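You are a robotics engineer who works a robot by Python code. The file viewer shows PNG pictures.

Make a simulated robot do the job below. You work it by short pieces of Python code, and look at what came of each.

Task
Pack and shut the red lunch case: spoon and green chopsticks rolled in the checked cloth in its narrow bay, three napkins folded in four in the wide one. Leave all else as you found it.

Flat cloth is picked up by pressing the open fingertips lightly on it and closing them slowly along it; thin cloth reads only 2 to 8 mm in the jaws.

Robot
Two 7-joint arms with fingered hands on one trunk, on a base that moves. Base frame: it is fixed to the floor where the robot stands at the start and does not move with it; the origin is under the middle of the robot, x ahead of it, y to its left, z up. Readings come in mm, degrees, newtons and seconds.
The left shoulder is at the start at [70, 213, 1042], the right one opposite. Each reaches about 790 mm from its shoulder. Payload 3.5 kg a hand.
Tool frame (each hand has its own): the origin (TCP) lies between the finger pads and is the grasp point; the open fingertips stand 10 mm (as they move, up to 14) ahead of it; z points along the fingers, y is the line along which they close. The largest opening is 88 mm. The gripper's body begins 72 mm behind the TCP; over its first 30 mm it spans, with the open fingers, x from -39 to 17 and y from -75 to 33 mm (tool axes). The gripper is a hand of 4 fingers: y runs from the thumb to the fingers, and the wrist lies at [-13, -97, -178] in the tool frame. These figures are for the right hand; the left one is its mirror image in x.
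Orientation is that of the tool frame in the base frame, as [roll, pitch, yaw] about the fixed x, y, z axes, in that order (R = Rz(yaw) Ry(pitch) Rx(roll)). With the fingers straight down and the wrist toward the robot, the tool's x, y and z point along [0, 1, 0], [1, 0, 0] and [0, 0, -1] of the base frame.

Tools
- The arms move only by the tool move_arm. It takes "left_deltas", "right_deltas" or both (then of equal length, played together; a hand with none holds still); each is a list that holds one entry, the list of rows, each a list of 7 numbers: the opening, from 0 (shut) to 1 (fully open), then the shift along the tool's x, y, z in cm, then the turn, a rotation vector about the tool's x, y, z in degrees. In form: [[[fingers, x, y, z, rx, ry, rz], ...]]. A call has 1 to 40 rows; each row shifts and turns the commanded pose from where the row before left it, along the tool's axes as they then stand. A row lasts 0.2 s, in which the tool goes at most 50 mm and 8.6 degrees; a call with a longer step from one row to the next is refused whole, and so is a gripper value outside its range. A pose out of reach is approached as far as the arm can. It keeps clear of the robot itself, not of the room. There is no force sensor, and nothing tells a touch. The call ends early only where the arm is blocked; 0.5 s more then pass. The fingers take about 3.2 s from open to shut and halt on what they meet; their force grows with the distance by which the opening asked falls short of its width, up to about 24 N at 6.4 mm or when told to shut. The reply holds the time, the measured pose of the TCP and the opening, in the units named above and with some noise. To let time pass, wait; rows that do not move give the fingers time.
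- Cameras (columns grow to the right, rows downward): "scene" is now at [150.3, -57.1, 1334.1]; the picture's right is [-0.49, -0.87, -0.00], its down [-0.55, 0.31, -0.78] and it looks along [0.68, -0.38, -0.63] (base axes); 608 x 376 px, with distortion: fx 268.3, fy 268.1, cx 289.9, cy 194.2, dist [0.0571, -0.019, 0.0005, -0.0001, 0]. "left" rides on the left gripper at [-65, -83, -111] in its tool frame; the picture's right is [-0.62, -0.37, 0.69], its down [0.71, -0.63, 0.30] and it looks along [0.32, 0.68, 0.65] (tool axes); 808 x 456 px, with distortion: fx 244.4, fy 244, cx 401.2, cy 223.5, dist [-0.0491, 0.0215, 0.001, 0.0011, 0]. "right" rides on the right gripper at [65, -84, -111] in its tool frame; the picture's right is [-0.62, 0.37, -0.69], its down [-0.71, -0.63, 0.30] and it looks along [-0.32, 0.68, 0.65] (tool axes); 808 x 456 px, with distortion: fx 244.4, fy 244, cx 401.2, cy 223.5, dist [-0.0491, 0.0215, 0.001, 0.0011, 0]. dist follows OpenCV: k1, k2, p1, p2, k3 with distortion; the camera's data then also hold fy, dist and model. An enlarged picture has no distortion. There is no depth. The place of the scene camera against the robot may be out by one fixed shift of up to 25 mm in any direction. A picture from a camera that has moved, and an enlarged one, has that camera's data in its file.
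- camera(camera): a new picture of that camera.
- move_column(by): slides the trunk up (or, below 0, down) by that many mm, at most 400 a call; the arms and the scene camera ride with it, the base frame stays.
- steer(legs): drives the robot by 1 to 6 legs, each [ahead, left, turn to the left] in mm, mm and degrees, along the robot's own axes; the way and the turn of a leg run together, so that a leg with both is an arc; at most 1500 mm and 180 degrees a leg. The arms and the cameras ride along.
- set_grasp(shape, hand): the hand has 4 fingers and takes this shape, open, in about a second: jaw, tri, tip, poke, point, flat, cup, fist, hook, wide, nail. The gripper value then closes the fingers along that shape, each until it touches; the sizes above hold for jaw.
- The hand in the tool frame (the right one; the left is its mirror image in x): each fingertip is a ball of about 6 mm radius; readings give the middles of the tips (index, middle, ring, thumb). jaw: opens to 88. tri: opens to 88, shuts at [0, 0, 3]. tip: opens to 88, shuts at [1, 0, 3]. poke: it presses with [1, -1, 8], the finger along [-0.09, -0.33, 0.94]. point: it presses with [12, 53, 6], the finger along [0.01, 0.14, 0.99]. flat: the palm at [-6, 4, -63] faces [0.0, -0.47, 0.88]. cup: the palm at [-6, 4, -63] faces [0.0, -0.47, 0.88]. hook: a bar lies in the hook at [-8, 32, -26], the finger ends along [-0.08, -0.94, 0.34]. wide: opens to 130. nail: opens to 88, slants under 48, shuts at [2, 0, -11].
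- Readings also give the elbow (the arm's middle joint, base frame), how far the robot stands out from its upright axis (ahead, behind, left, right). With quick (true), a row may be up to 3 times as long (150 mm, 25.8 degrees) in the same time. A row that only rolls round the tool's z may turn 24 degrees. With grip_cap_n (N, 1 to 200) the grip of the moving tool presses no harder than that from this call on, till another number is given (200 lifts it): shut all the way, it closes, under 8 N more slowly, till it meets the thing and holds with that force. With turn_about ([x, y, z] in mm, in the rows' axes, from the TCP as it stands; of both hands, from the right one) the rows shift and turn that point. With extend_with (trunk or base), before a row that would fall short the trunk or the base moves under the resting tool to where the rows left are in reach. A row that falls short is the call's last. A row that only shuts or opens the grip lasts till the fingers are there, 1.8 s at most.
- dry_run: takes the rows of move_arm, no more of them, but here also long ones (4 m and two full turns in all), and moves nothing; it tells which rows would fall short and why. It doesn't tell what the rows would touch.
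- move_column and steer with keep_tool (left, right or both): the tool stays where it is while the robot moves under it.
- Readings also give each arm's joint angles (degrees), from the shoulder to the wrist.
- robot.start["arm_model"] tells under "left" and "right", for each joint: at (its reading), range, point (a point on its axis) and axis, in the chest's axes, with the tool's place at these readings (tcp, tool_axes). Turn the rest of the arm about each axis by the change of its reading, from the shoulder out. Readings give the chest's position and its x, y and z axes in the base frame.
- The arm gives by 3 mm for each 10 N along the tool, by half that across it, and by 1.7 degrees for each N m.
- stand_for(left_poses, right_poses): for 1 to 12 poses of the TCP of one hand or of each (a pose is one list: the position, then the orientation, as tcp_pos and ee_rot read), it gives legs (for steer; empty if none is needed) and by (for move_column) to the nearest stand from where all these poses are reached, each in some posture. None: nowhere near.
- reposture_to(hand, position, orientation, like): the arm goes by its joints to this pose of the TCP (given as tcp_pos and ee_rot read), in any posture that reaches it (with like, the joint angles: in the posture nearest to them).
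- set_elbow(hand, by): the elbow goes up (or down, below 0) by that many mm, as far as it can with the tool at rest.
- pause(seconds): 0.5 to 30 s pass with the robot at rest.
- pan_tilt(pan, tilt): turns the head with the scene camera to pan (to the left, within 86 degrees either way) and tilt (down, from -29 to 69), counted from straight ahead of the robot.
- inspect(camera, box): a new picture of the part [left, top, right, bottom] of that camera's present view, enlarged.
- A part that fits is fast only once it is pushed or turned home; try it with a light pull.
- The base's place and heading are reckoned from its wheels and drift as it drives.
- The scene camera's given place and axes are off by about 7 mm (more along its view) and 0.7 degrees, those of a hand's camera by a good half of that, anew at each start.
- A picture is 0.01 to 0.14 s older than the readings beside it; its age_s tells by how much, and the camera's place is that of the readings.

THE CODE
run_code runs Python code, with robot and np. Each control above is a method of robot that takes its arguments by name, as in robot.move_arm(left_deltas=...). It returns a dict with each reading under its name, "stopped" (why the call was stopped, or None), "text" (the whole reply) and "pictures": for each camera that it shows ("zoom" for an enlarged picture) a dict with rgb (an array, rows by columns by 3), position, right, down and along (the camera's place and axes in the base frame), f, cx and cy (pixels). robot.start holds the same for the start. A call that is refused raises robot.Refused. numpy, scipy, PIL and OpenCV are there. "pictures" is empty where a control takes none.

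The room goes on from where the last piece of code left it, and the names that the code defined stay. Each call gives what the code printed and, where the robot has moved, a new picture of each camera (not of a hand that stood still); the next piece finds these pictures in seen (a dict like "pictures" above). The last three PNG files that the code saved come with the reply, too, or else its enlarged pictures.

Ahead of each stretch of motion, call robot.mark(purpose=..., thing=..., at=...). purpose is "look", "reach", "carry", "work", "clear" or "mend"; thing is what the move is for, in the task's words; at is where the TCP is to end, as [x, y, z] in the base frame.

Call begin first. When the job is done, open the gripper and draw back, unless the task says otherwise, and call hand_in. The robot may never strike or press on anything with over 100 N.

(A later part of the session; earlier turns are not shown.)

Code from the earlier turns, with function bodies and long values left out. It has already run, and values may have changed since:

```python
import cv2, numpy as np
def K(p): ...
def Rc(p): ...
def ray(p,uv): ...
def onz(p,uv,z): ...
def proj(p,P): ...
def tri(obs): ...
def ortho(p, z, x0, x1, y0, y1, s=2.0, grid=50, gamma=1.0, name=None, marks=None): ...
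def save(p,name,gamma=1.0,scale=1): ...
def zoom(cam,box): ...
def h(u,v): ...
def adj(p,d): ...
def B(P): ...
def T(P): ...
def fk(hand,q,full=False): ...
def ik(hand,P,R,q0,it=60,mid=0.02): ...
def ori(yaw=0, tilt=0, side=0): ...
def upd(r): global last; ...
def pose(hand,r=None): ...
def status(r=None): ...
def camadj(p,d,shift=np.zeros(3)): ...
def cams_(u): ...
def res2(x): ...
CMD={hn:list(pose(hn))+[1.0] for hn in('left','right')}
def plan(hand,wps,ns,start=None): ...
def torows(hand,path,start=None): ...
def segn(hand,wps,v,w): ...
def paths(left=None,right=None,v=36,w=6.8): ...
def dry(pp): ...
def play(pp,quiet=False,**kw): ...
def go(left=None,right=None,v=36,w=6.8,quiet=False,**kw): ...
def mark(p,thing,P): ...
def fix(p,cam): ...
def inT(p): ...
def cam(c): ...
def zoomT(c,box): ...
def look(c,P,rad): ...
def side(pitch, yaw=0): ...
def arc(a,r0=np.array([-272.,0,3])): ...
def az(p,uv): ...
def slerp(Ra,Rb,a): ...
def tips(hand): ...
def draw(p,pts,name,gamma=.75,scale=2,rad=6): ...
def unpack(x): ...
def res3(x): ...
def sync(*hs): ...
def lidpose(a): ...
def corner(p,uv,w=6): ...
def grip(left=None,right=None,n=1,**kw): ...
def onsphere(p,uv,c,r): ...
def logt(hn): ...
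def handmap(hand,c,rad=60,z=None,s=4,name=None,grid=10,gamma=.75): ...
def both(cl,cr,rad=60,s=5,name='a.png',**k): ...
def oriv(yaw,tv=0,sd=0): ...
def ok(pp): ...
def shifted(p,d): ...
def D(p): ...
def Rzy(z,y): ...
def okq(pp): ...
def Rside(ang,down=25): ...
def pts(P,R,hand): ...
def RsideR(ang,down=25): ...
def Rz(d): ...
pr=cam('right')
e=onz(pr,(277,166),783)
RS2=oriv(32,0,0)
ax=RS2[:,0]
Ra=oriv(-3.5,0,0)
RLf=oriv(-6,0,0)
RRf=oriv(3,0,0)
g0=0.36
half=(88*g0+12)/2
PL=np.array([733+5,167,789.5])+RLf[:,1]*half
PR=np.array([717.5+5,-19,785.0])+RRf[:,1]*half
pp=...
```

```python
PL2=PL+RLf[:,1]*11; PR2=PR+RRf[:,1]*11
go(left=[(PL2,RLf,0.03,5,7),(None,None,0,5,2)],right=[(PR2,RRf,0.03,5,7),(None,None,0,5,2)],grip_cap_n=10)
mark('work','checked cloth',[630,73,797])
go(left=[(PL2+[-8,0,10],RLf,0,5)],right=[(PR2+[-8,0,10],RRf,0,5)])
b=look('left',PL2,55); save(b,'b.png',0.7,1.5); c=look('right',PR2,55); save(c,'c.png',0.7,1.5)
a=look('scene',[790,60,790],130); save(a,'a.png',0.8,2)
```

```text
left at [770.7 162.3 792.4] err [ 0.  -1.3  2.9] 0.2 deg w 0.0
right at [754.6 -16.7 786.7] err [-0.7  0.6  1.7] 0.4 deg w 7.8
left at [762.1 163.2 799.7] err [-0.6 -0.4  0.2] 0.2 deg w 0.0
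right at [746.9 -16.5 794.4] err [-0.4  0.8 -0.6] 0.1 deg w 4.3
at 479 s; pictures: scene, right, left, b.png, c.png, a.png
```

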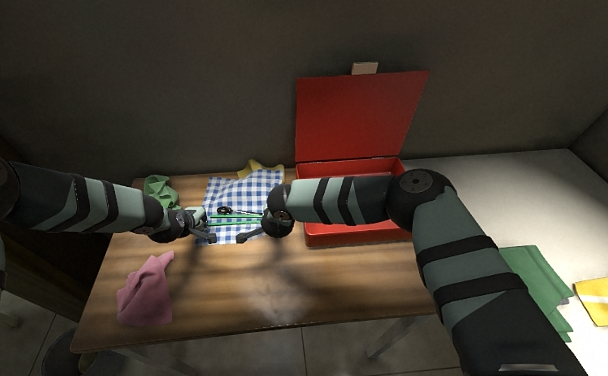

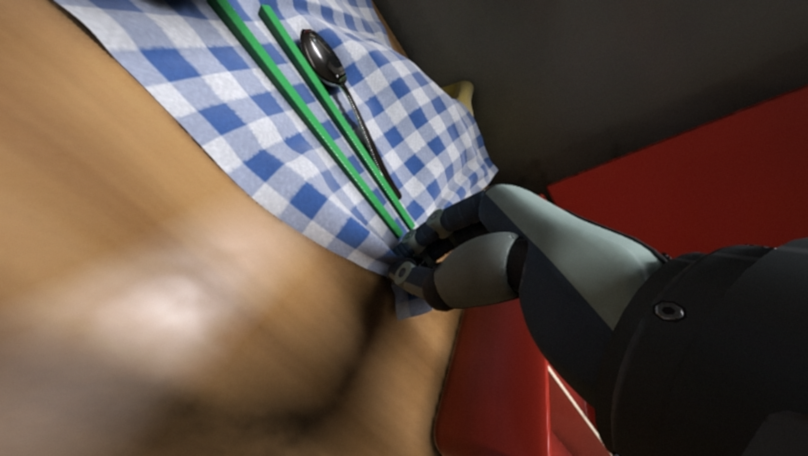

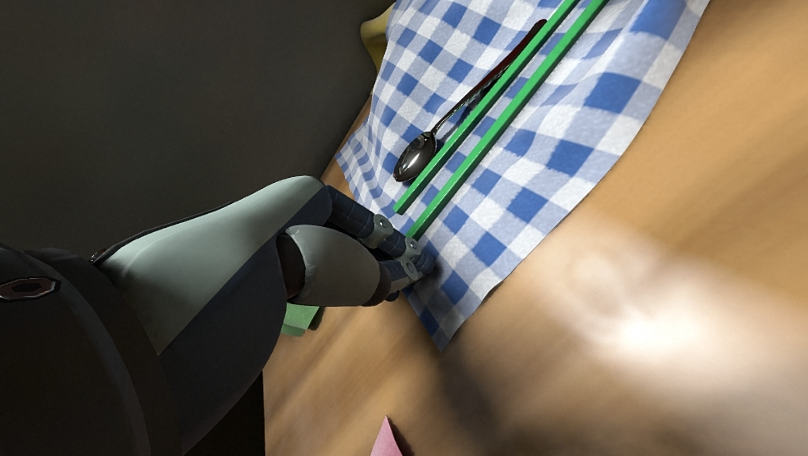

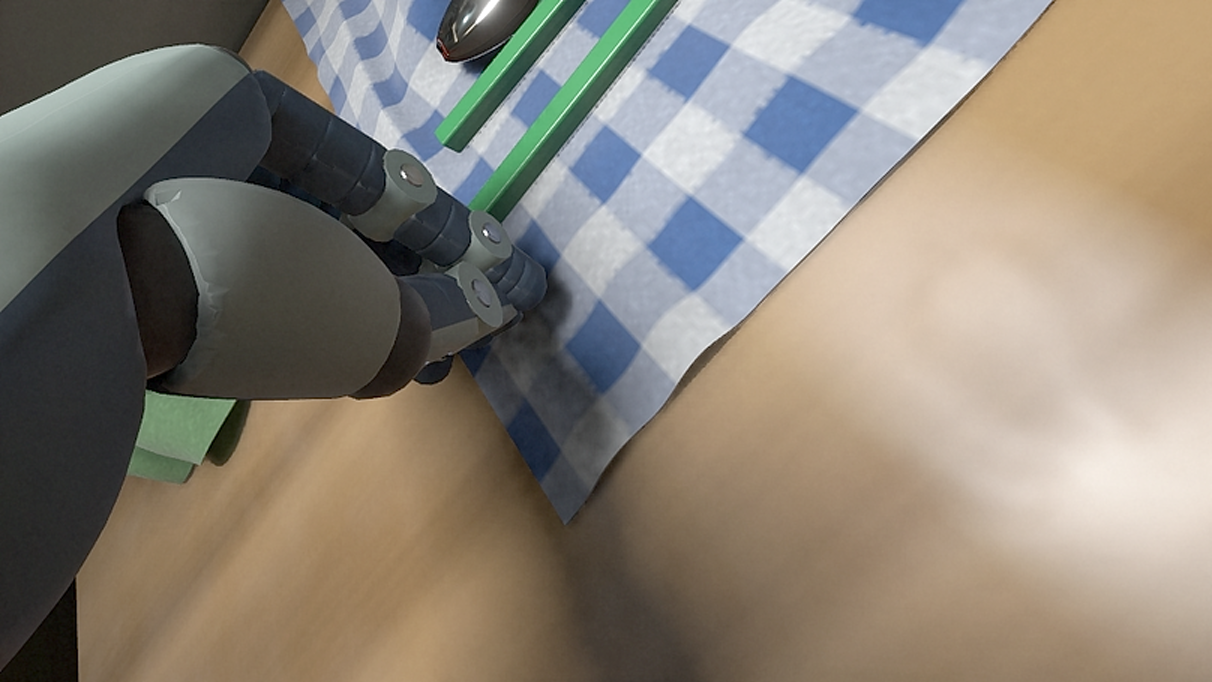

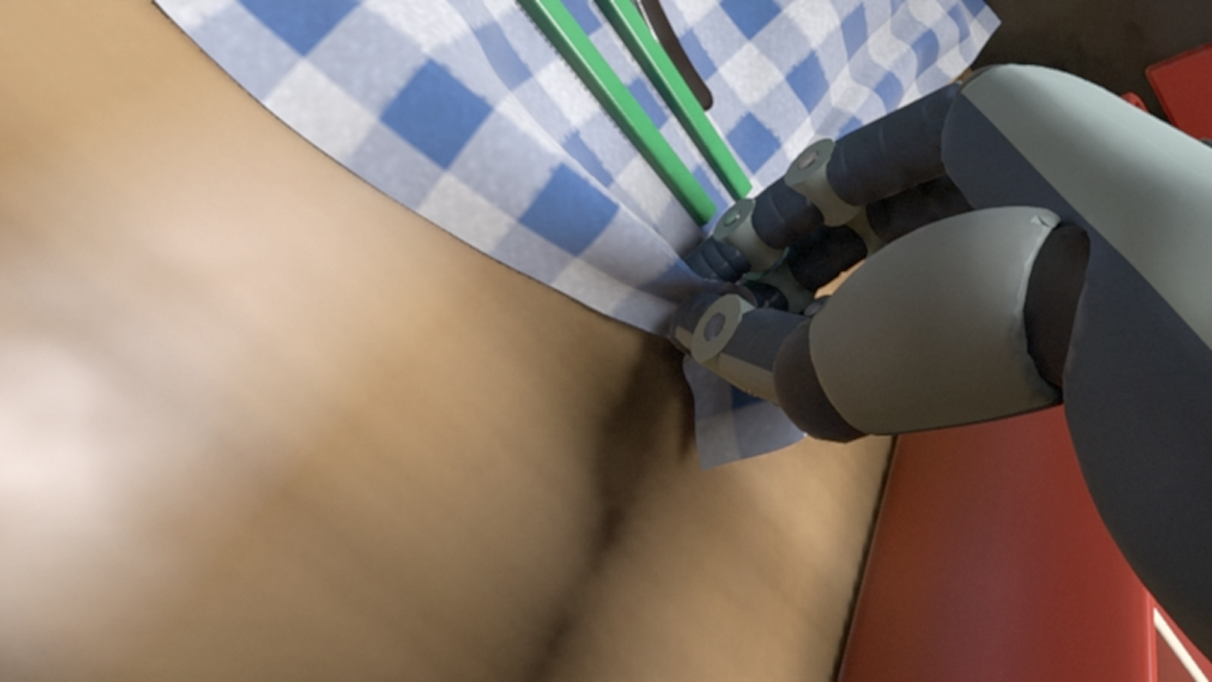

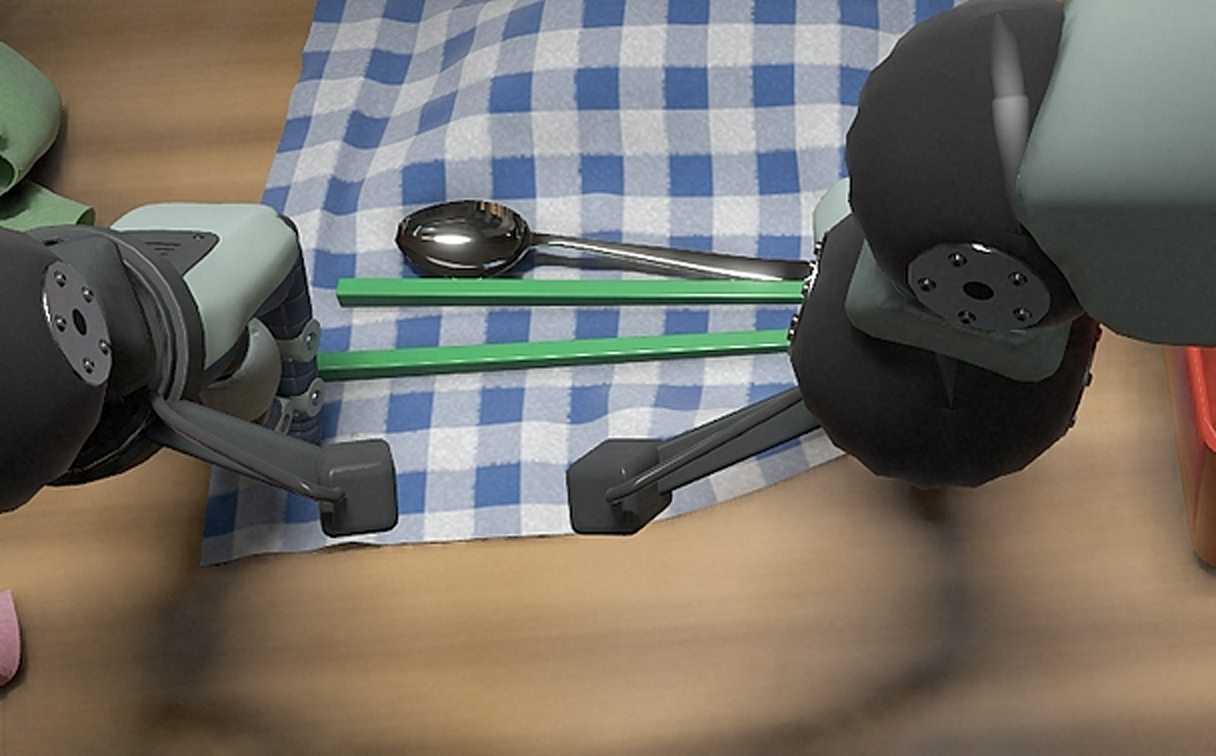

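```python
mark('mend','checked cloth',[757,165,789])
handmap('left',[755,160],50,783,8,'ml.png')
pl=cam('left'); C=onz(pl,(444,351),783); E=onz(pl,(520,262),783); print(C,E)
RLf=oriv(-2,3,0); yh=np.array([np.cos(np.radians(-2)),np.sin(np.radians(-2)),0])
PL=np.array([C[0]+8.5,C[1]-20,789.3])+yh*half
go(left=[([760,165,800],RLf,g0,10,4),(PL+[0,0,7],RLf,g0,8),(PL,RLf,g0,4)])
print(tips('left'))
b=look('left',PL,45); save(b,'b.png',0.7,1.5)
```

```text
[726.2 185.7 783. ] [728.8 122.6 783. ]
left at [756.  164.6 792.6] err [-0.6 -0.3  3.3] 0.3 deg w 32.8
[[777.9 159.1 790.6]
 [778.6 172.5 790.3]
 [779.1 186.7 793.5]
 [734.7 165.6 789.2]]
at 485 s; pictures: scene, left, ml.png, b.png
```

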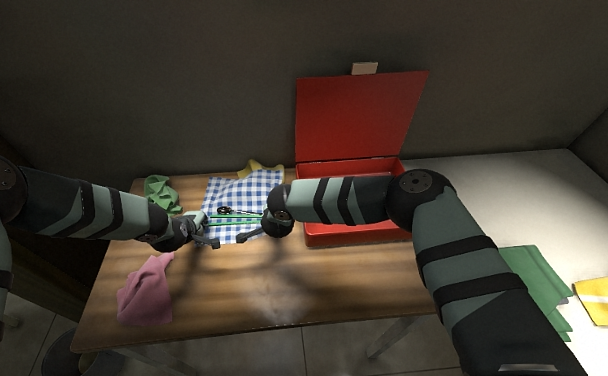

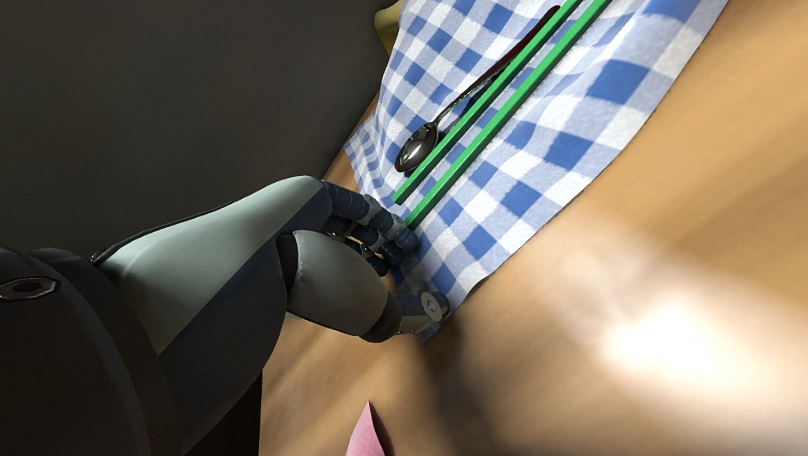

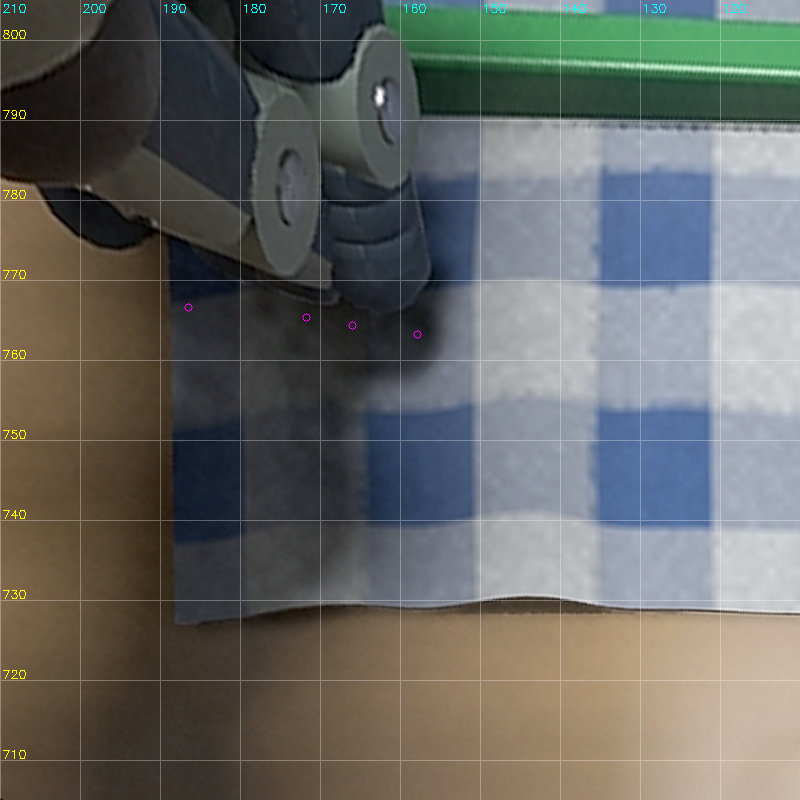

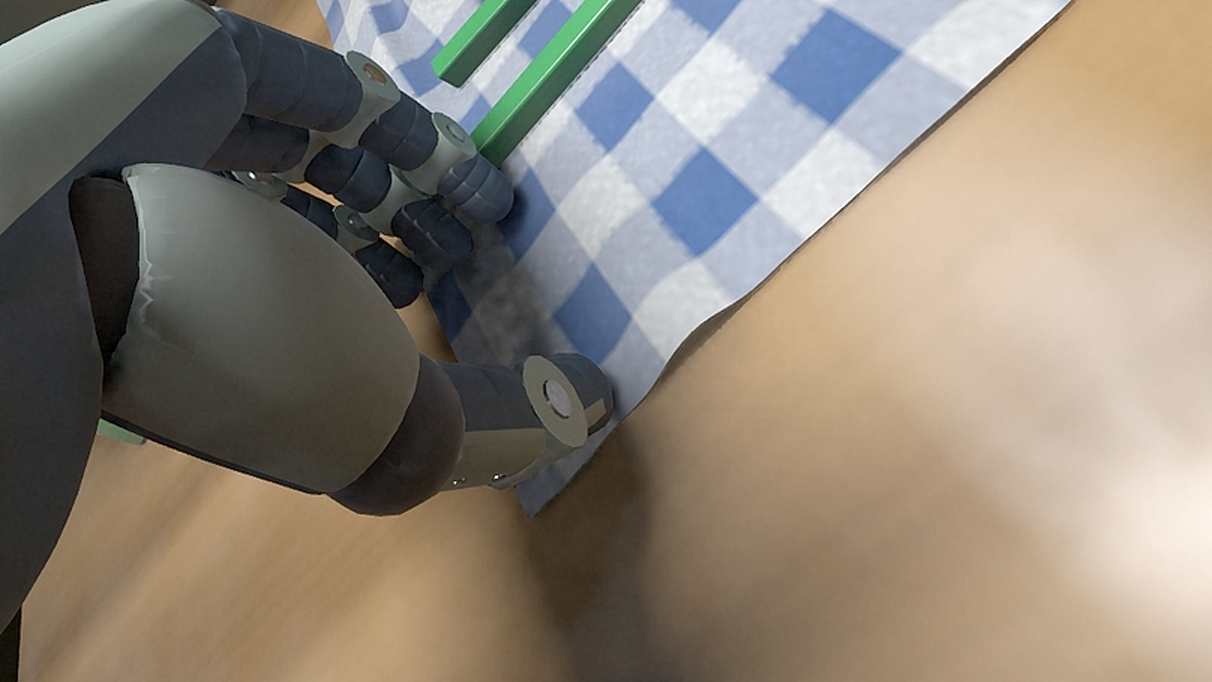

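```python
PLb=PL+[0,0,1.2]
go(left=[(PLb+yh*2,RLf,0.2,5,5)],grip_cap_n=10)
print(tips('left'))
b=look('left',PL,40); save(b,'b.png',0.7,1.5)
```

```text
left at [758.2 164.9 792.6] err [-0.4  0.   2.1] 0.3 deg w 15.2
[[773.  159.5 791.1]
 [773.3 173.5 790.5]
 [772.8 187.  793.3]
 [746.5 165.6 789.2]]
at 487 s; pictures: scene, left, b.png
```

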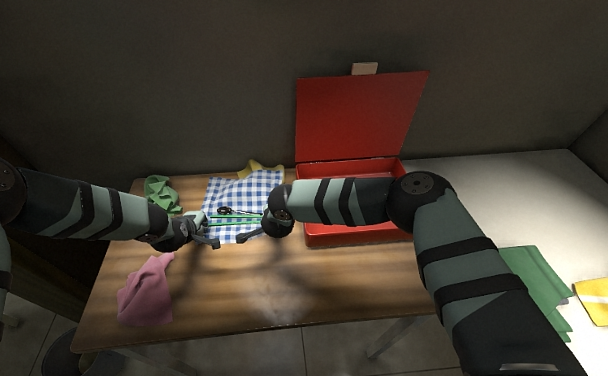

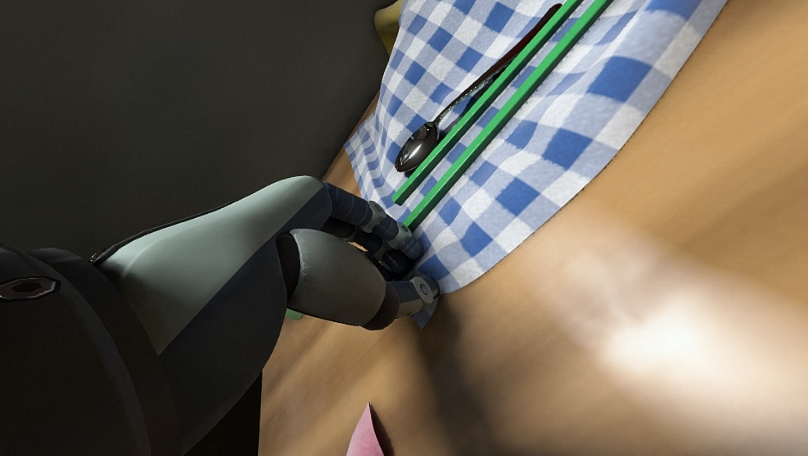

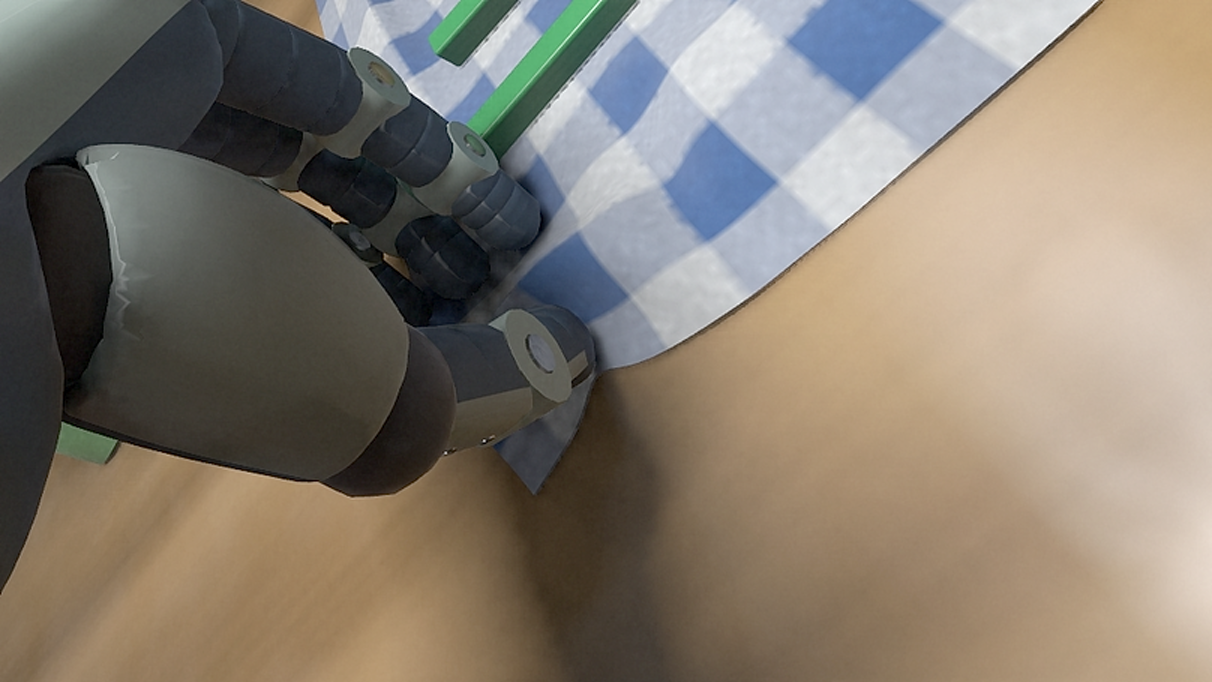

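```python
go(left=[(PLb+yh*5,RLf,0.03,5,5),(None,None,0,5,2)],grip_cap_n=10)
mark('work','checked cloth',[630,73,797])
go(left=[(PLb+yh*-2+[0,0,9],RLf,0,5)])
b=look('left',PL,45); save(b,'b.png',0.7,1.5); status()
```

```text
left at [760.4 164.4 791.4] err [-1.1 -0.3  0.9] 0.4 deg w 8.6
left at [753.7 164.7 800.8] err [-0.8 -0.3  1.3] 0.4 deg w 8.6
left [753.7 164.7 800.8] z [0.05, -0.0, -1.0] y [1.0, -0.04, 0.05] w 8.6 jaw q [110.0, 16.0, 22.0, 100.0, 17.0, 28.0, -16.0] elb [ 548.  276. 1235.]
right [747.  -16.6 794.6] z [-0.0, 0.0, -1.0] y [1.0, 0.05, -0.0] w 4.3 jaw q [86.0, 8.0, 67.0, 82.0, 52.0, 35.0, -25.0] elb [ 556. -239. 1133.]
t 490.5 stopped None chest [ 199.5   -3.5 1162.5] base [187.0, -52.8, -15.2]
at 492 s; pictures: scene, left, b.png
```

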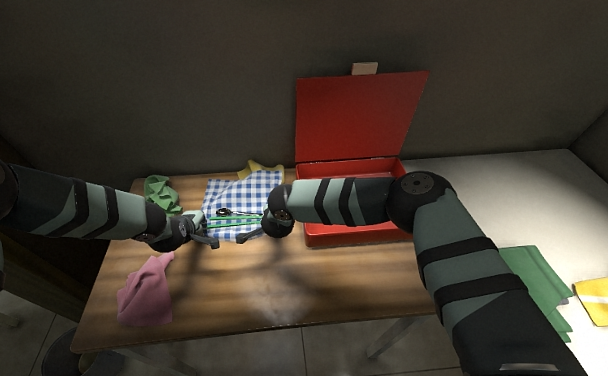

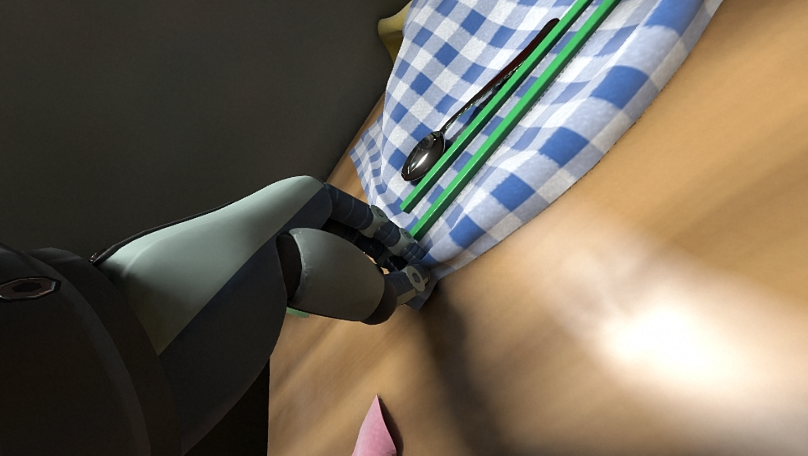

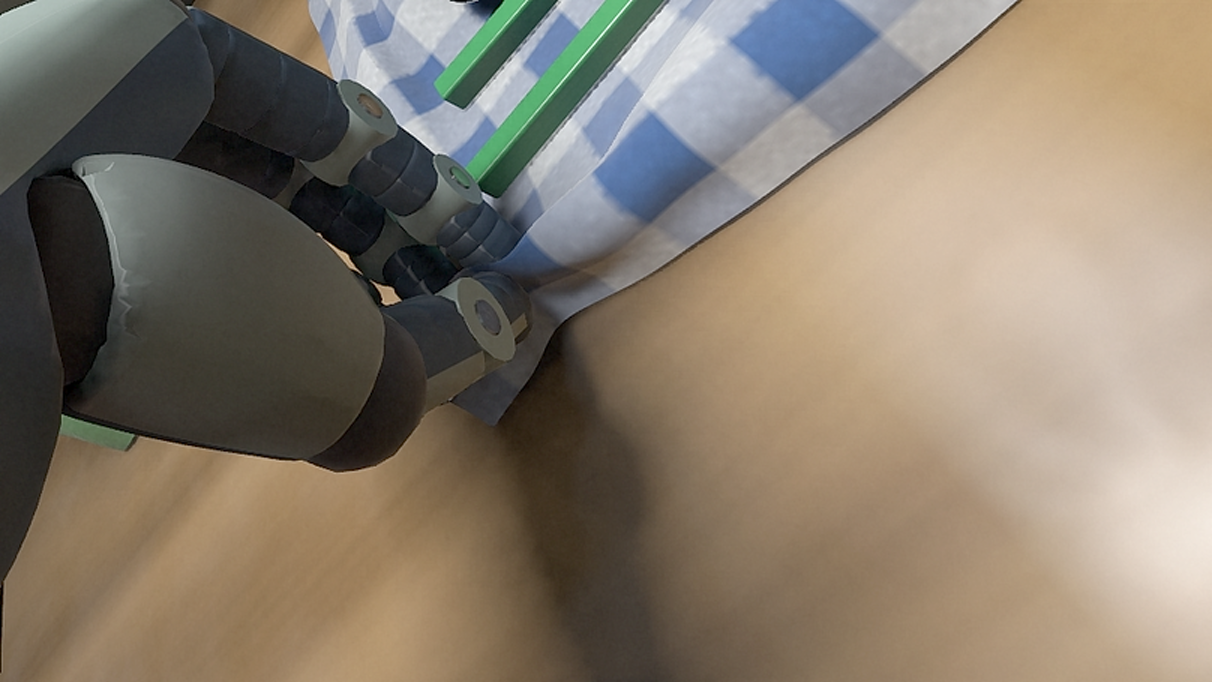

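```python
mark('work','checked cloth',[625,73,800])
go(left=[([742,165,805],RLf,0,6),([632,165,805],RLf,0,12)],right=[([731,-17,800],RRf,0,6),([621,-17,800],RRf,0,12)])
a=look('scene',[740,60,790],170); save(a,'a.png',0.8,2)
save(cam('left'),'l.png',0.7,1.5); save(cam('right'),'r.png',0.7,1.5)
```

```text
left at [630.9 165.  806.5] err [-1.1  0.   1.5] 0.3 deg w 5.1
right at [621.  -15.8 799.4] err [ 0.   1.2 -0.6] 0.0 deg w 4.3
at 496 s; pictures: scene, right, left, a.png, l.png, r.png
```

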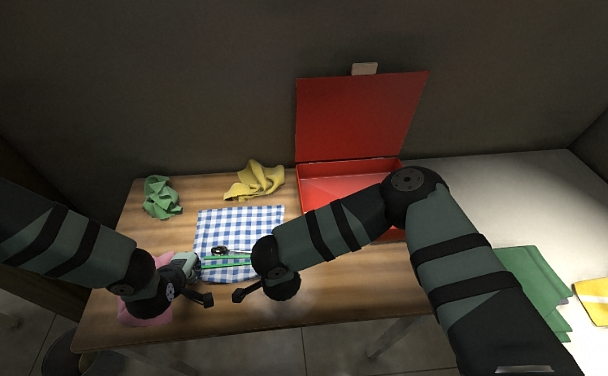

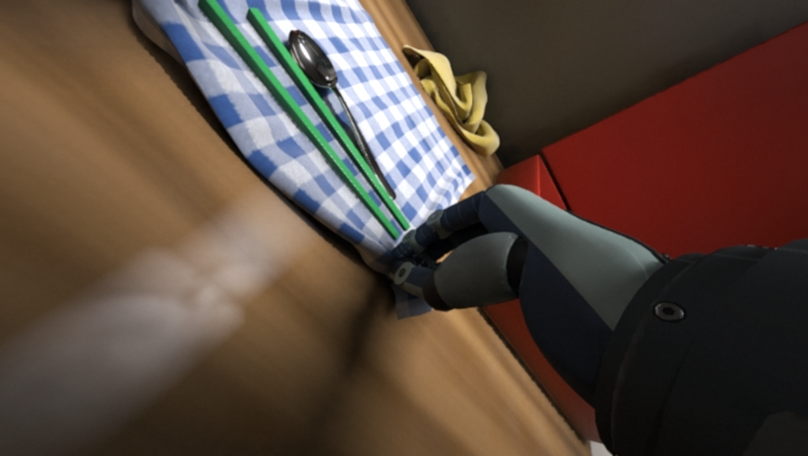

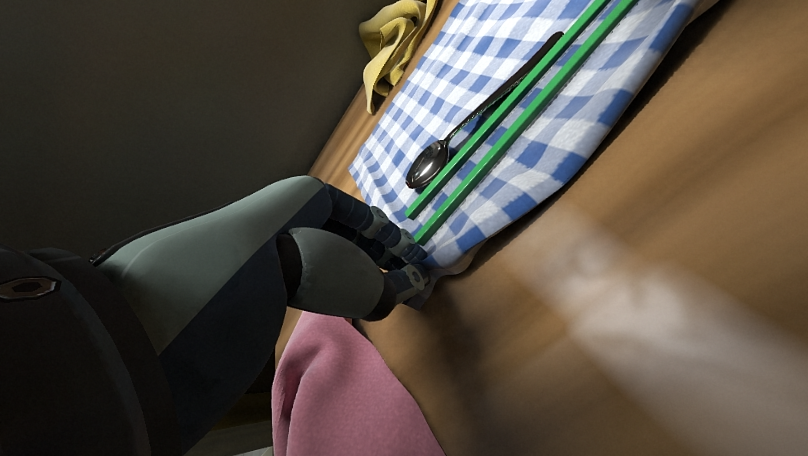

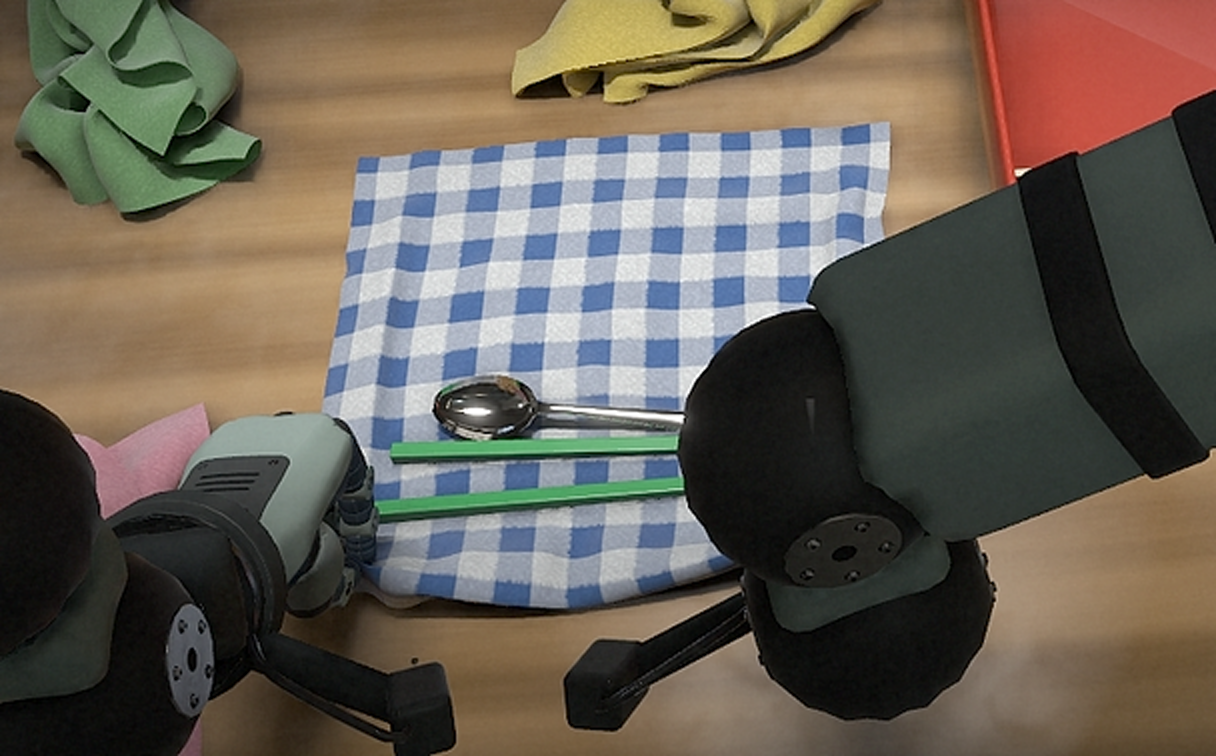

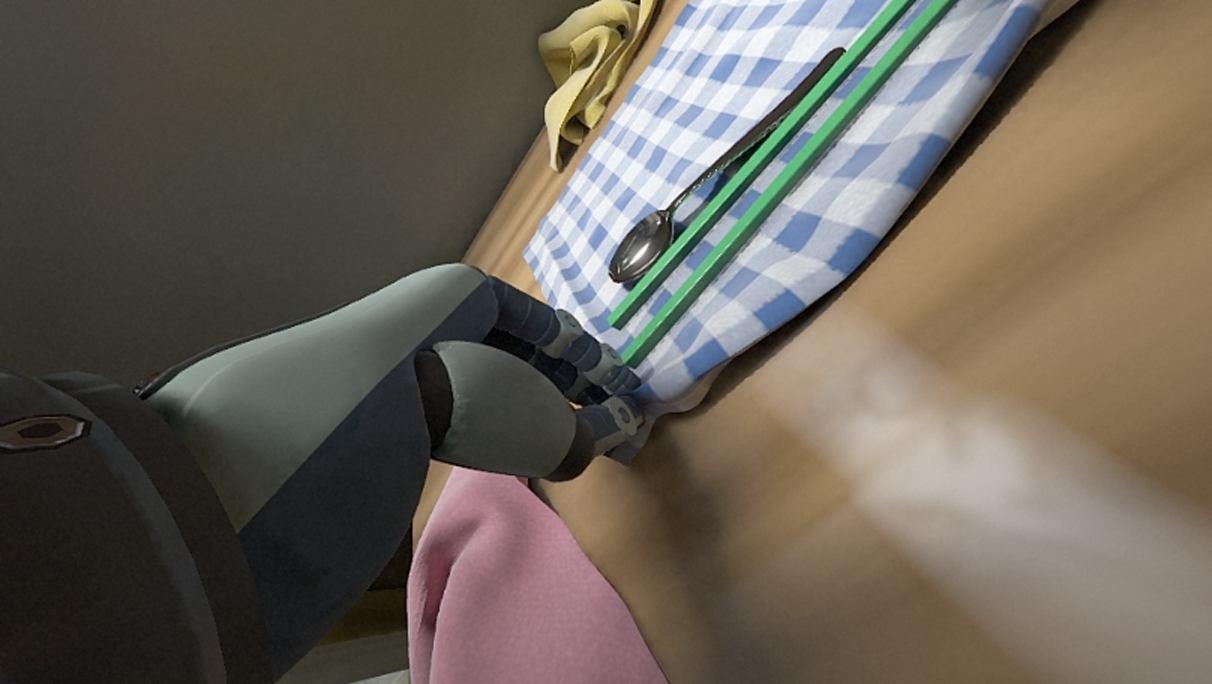

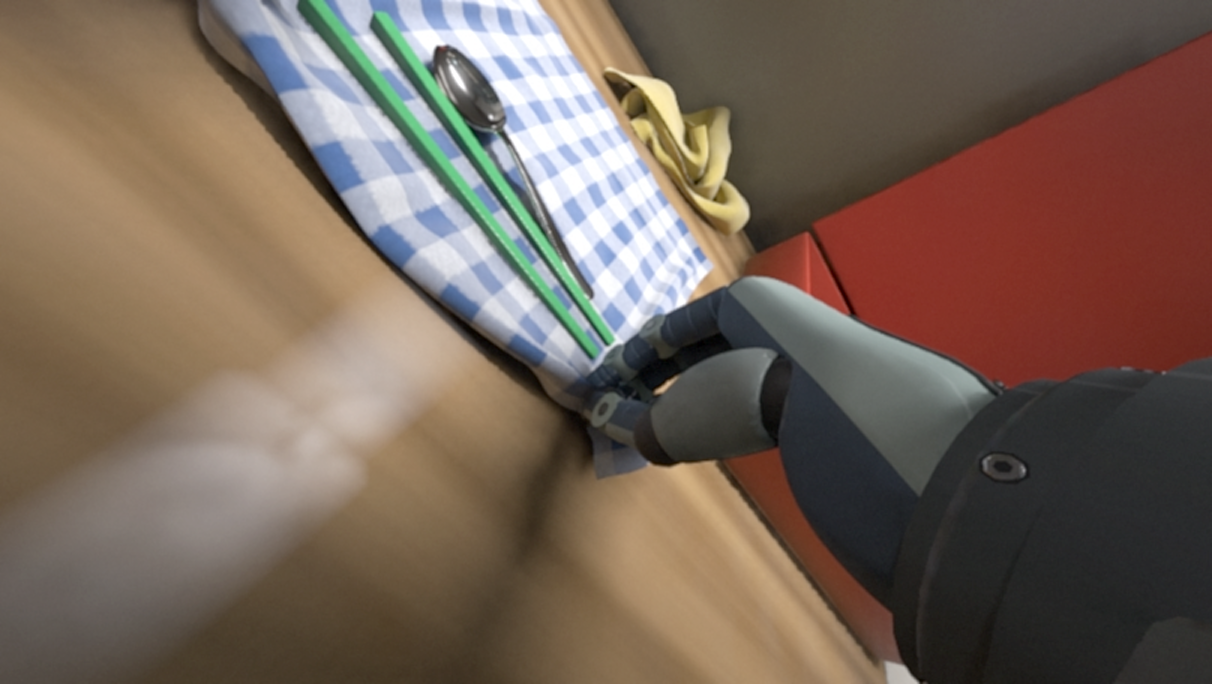

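```python
handmap('left',[690,130],75,789,6,'ml.png')
handmap('right',[680,20],75,784,6,'mr.png')
ortho(a,785,590,880,-90,220,s=3,name='o.png')
```

```text
at 496 s; pictures: ml.png, mr.png, o.png
```

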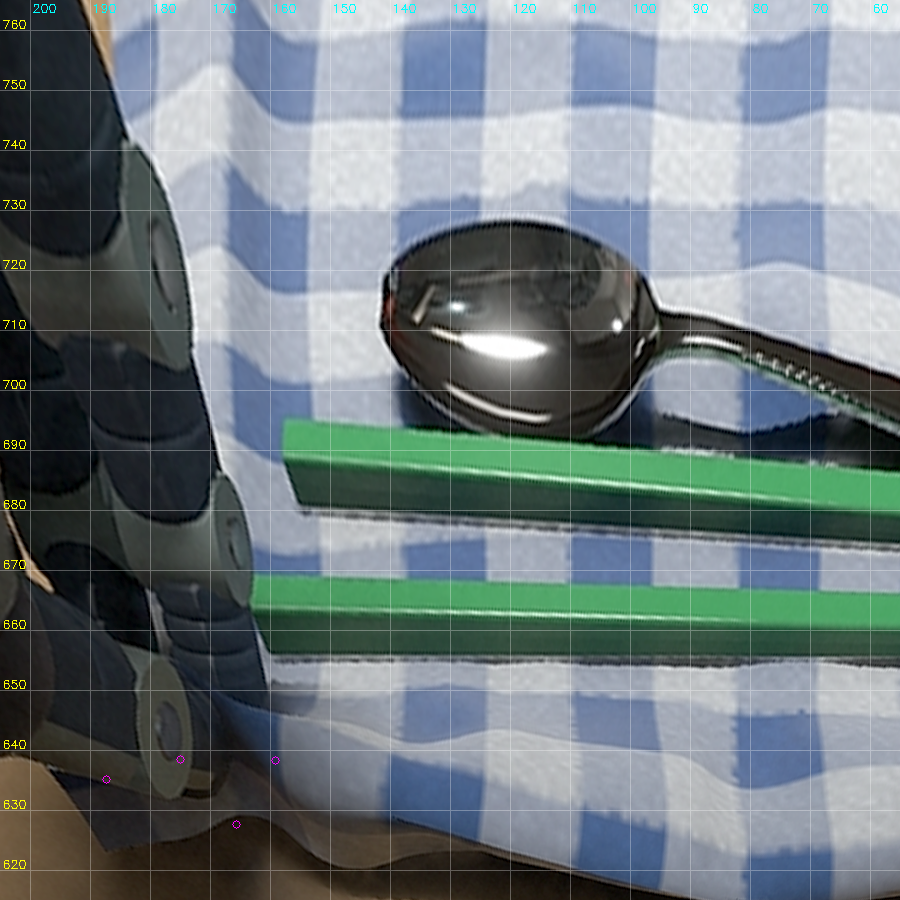

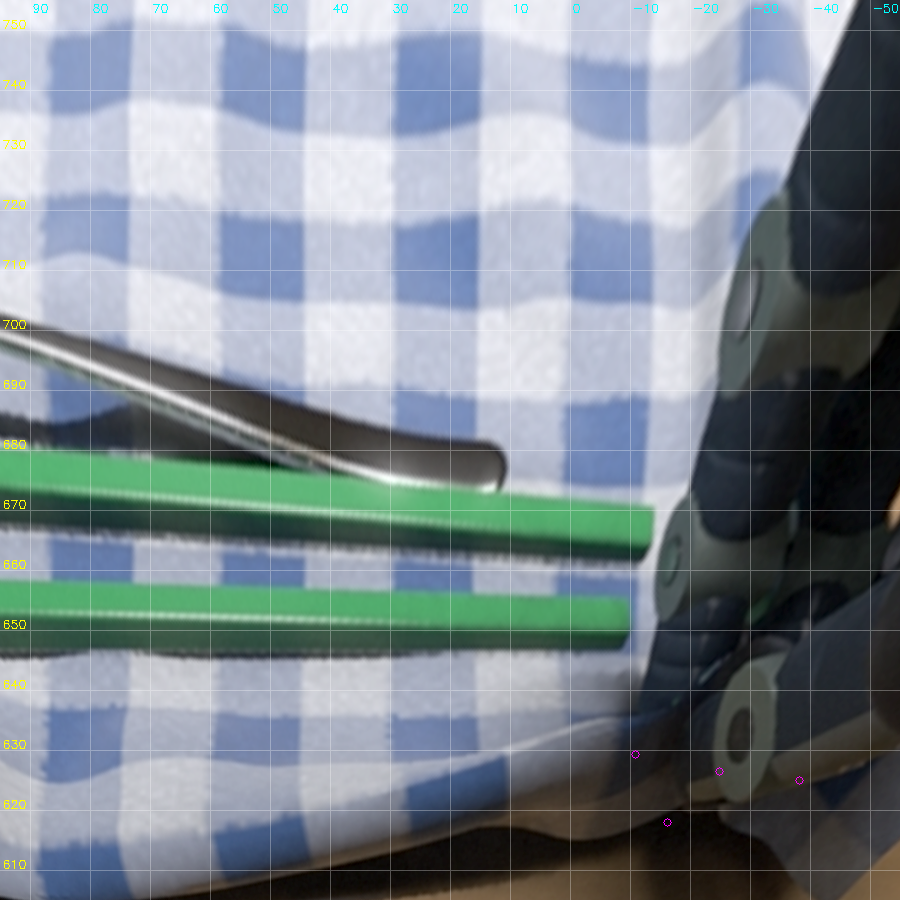

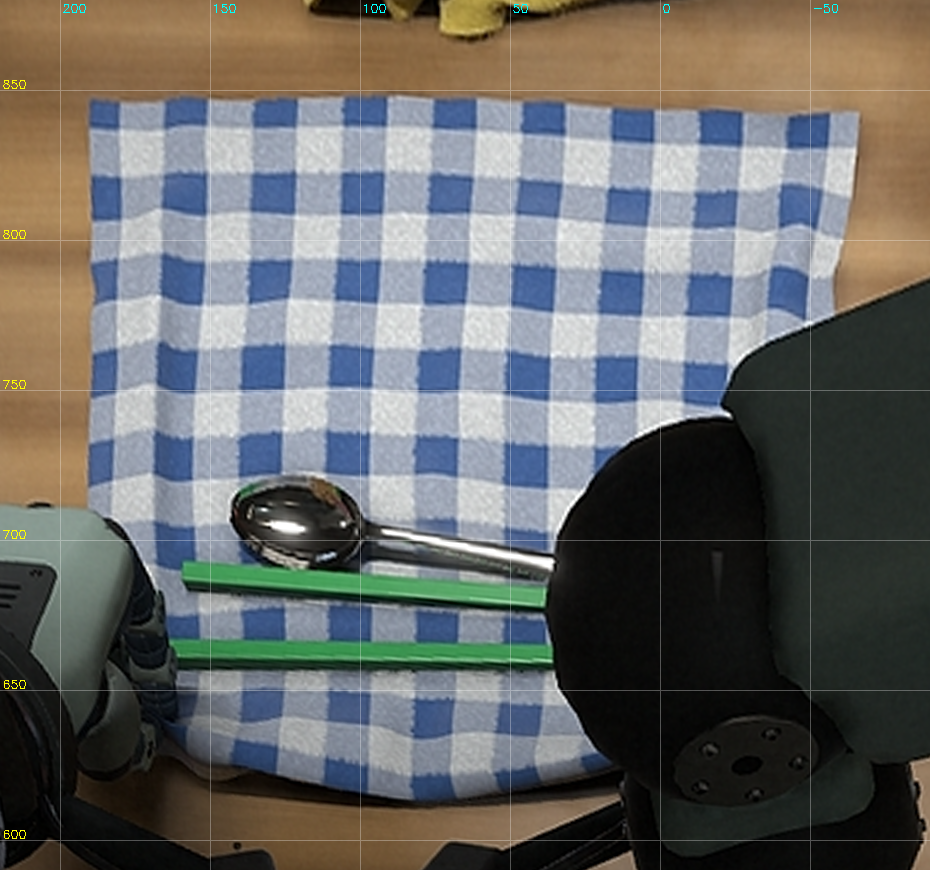

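```python
mark('work','checked cloth',[705,74,804])
pp=paths(left=[([648,166,818],oriv(-3,-3,0),0,7),([674,167,826],oriv(-4,-10,0),0,7),([698,167,820],oriv(-4,-16,0),0,7),([712,167,810],oriv(-4,-20,0),0,6)],
         right=[([635,-18,812],oriv(3,-4,0),0,7),([659,-19,820],oriv(3,-10,0),0,7),([683,-19,814],oriv(3,-16,0),0,7),([697,-19,804],oriv(3,-20,0),0,6)])
if ok(pp):
    play(pp); status()
    a=look('scene',[720,60,790],140); save(a,'a.png',0.8,2)
    save(cam('left'),'l.png',0.7,1.5); save(cam('right'),'r.png',0.7,1.5)
```

```text
left at [711.  166.5 810.6] err [-1.  -0.5  0.6] 0.4 deg w 5.1
right at [696.4 -17.7 803.6] err [-0.6  1.3 -0.4] 0.4 deg w 4.3
left [711.  166.5 810.6] z [-0.34, 0.01, -0.94] y [0.94, -0.07, -0.34] w 5.1 jaw q [114.0, 16.0, 23.0, 96.0, 23.0, -2.0, -16.0] elb [ 542.  271. 1255.]
right [696.4 -17.7 803.6] z [-0.34, 0.0, -0.94] y [0.94, 0.06, -0.34] w 4.3 jaw q [93.0, 6.0, 65.0, 80.0, 59.0, 9.0, -19.0] elb [ 558. -226. 1164.]
t 498.8 stopped None chest [ 199.8   -3.8 1161.2] base [187.0, -52.8, -15.2]
at 502 s; pictures: scene, right, left, a.png, l.png, r.png
```

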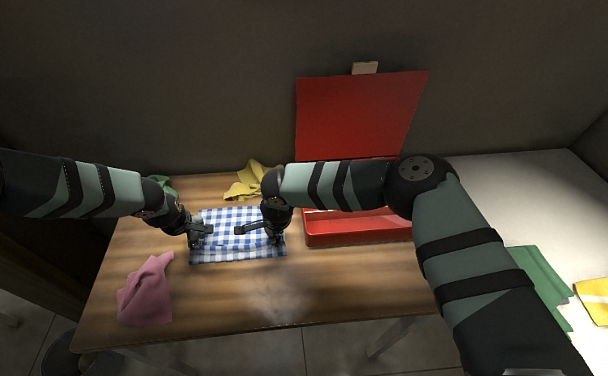

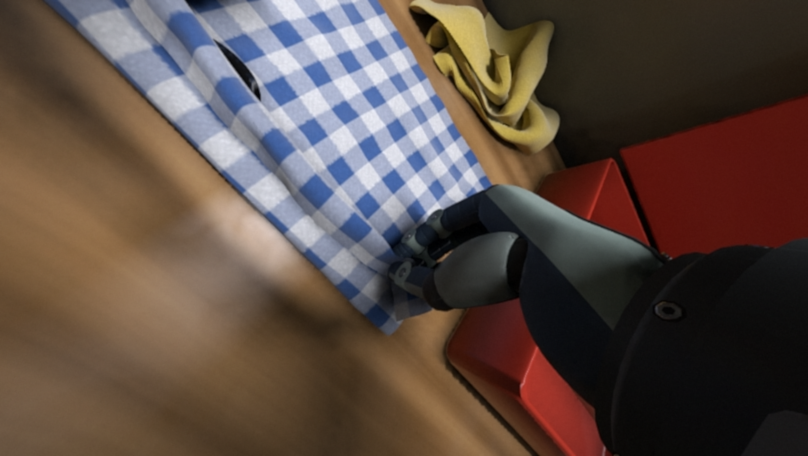

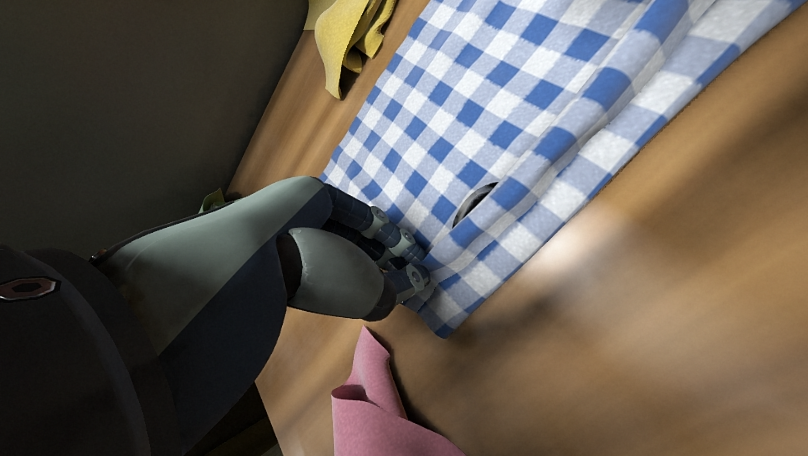

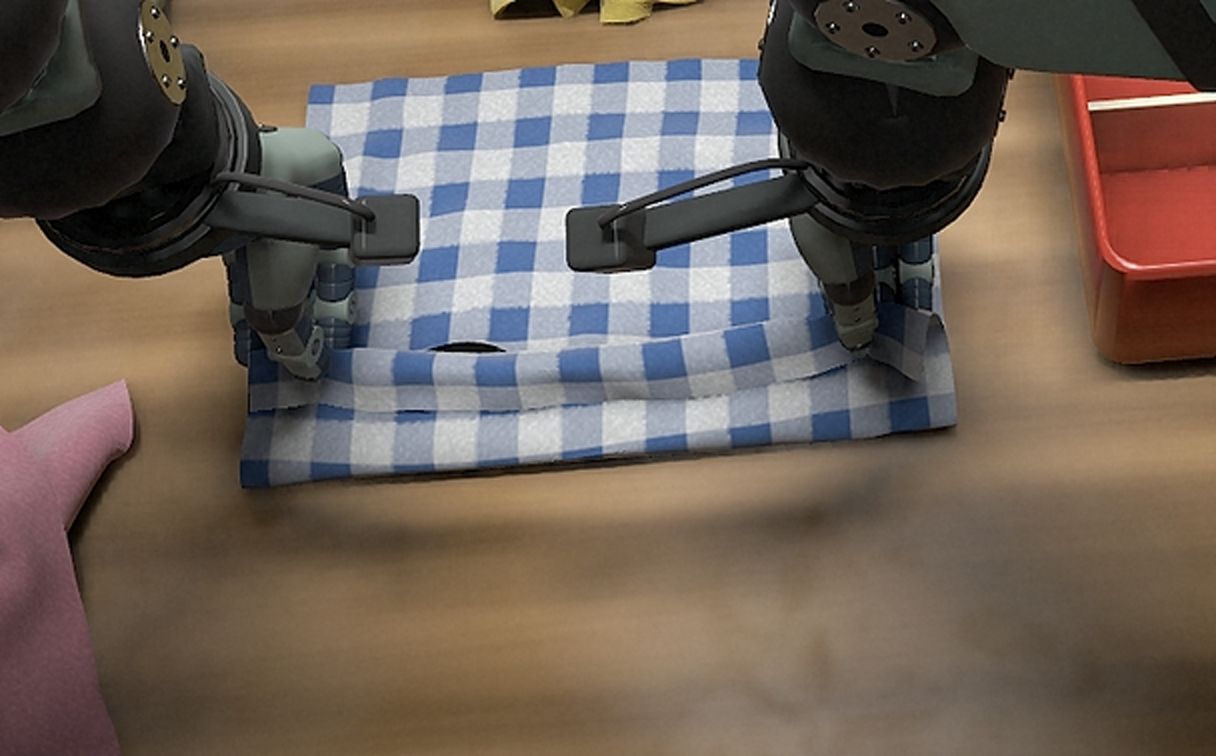

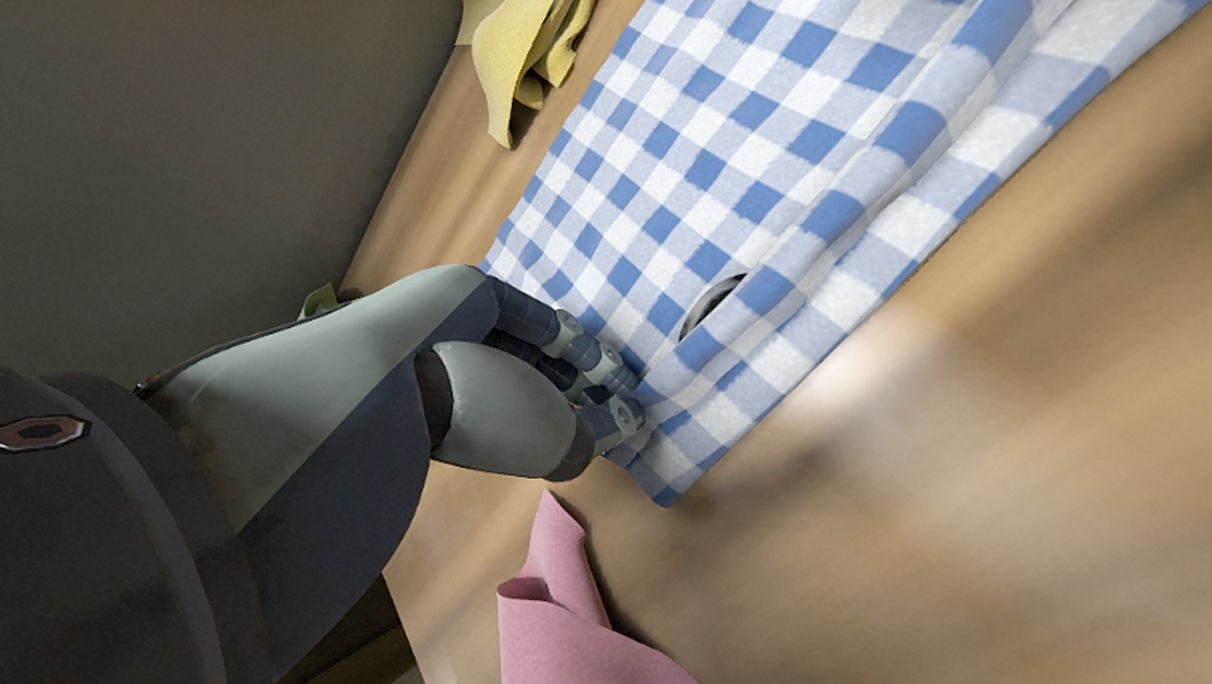

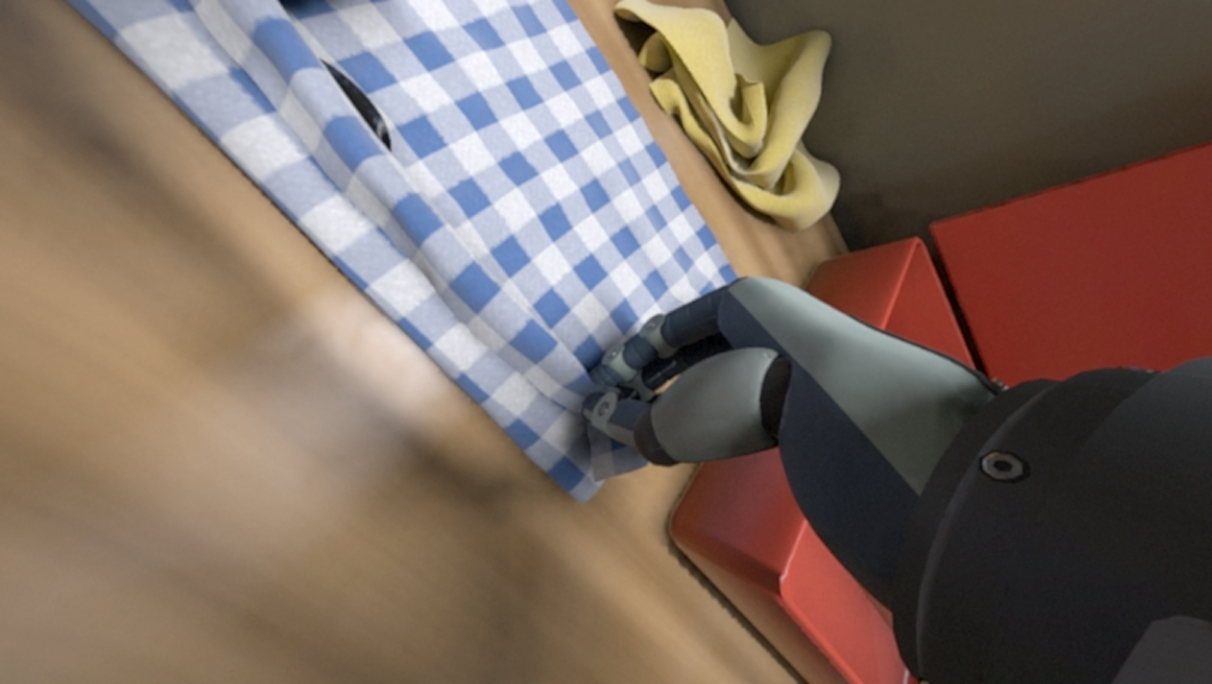

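```python
ortho(a,792,640,860,-90,220,s=3.5,name='o.png')
b=look('left',[690,150,792],45); save(b,'b.png',0.7,1.5)
```

```text
at 505 s; pictures: o.png, b.png
```

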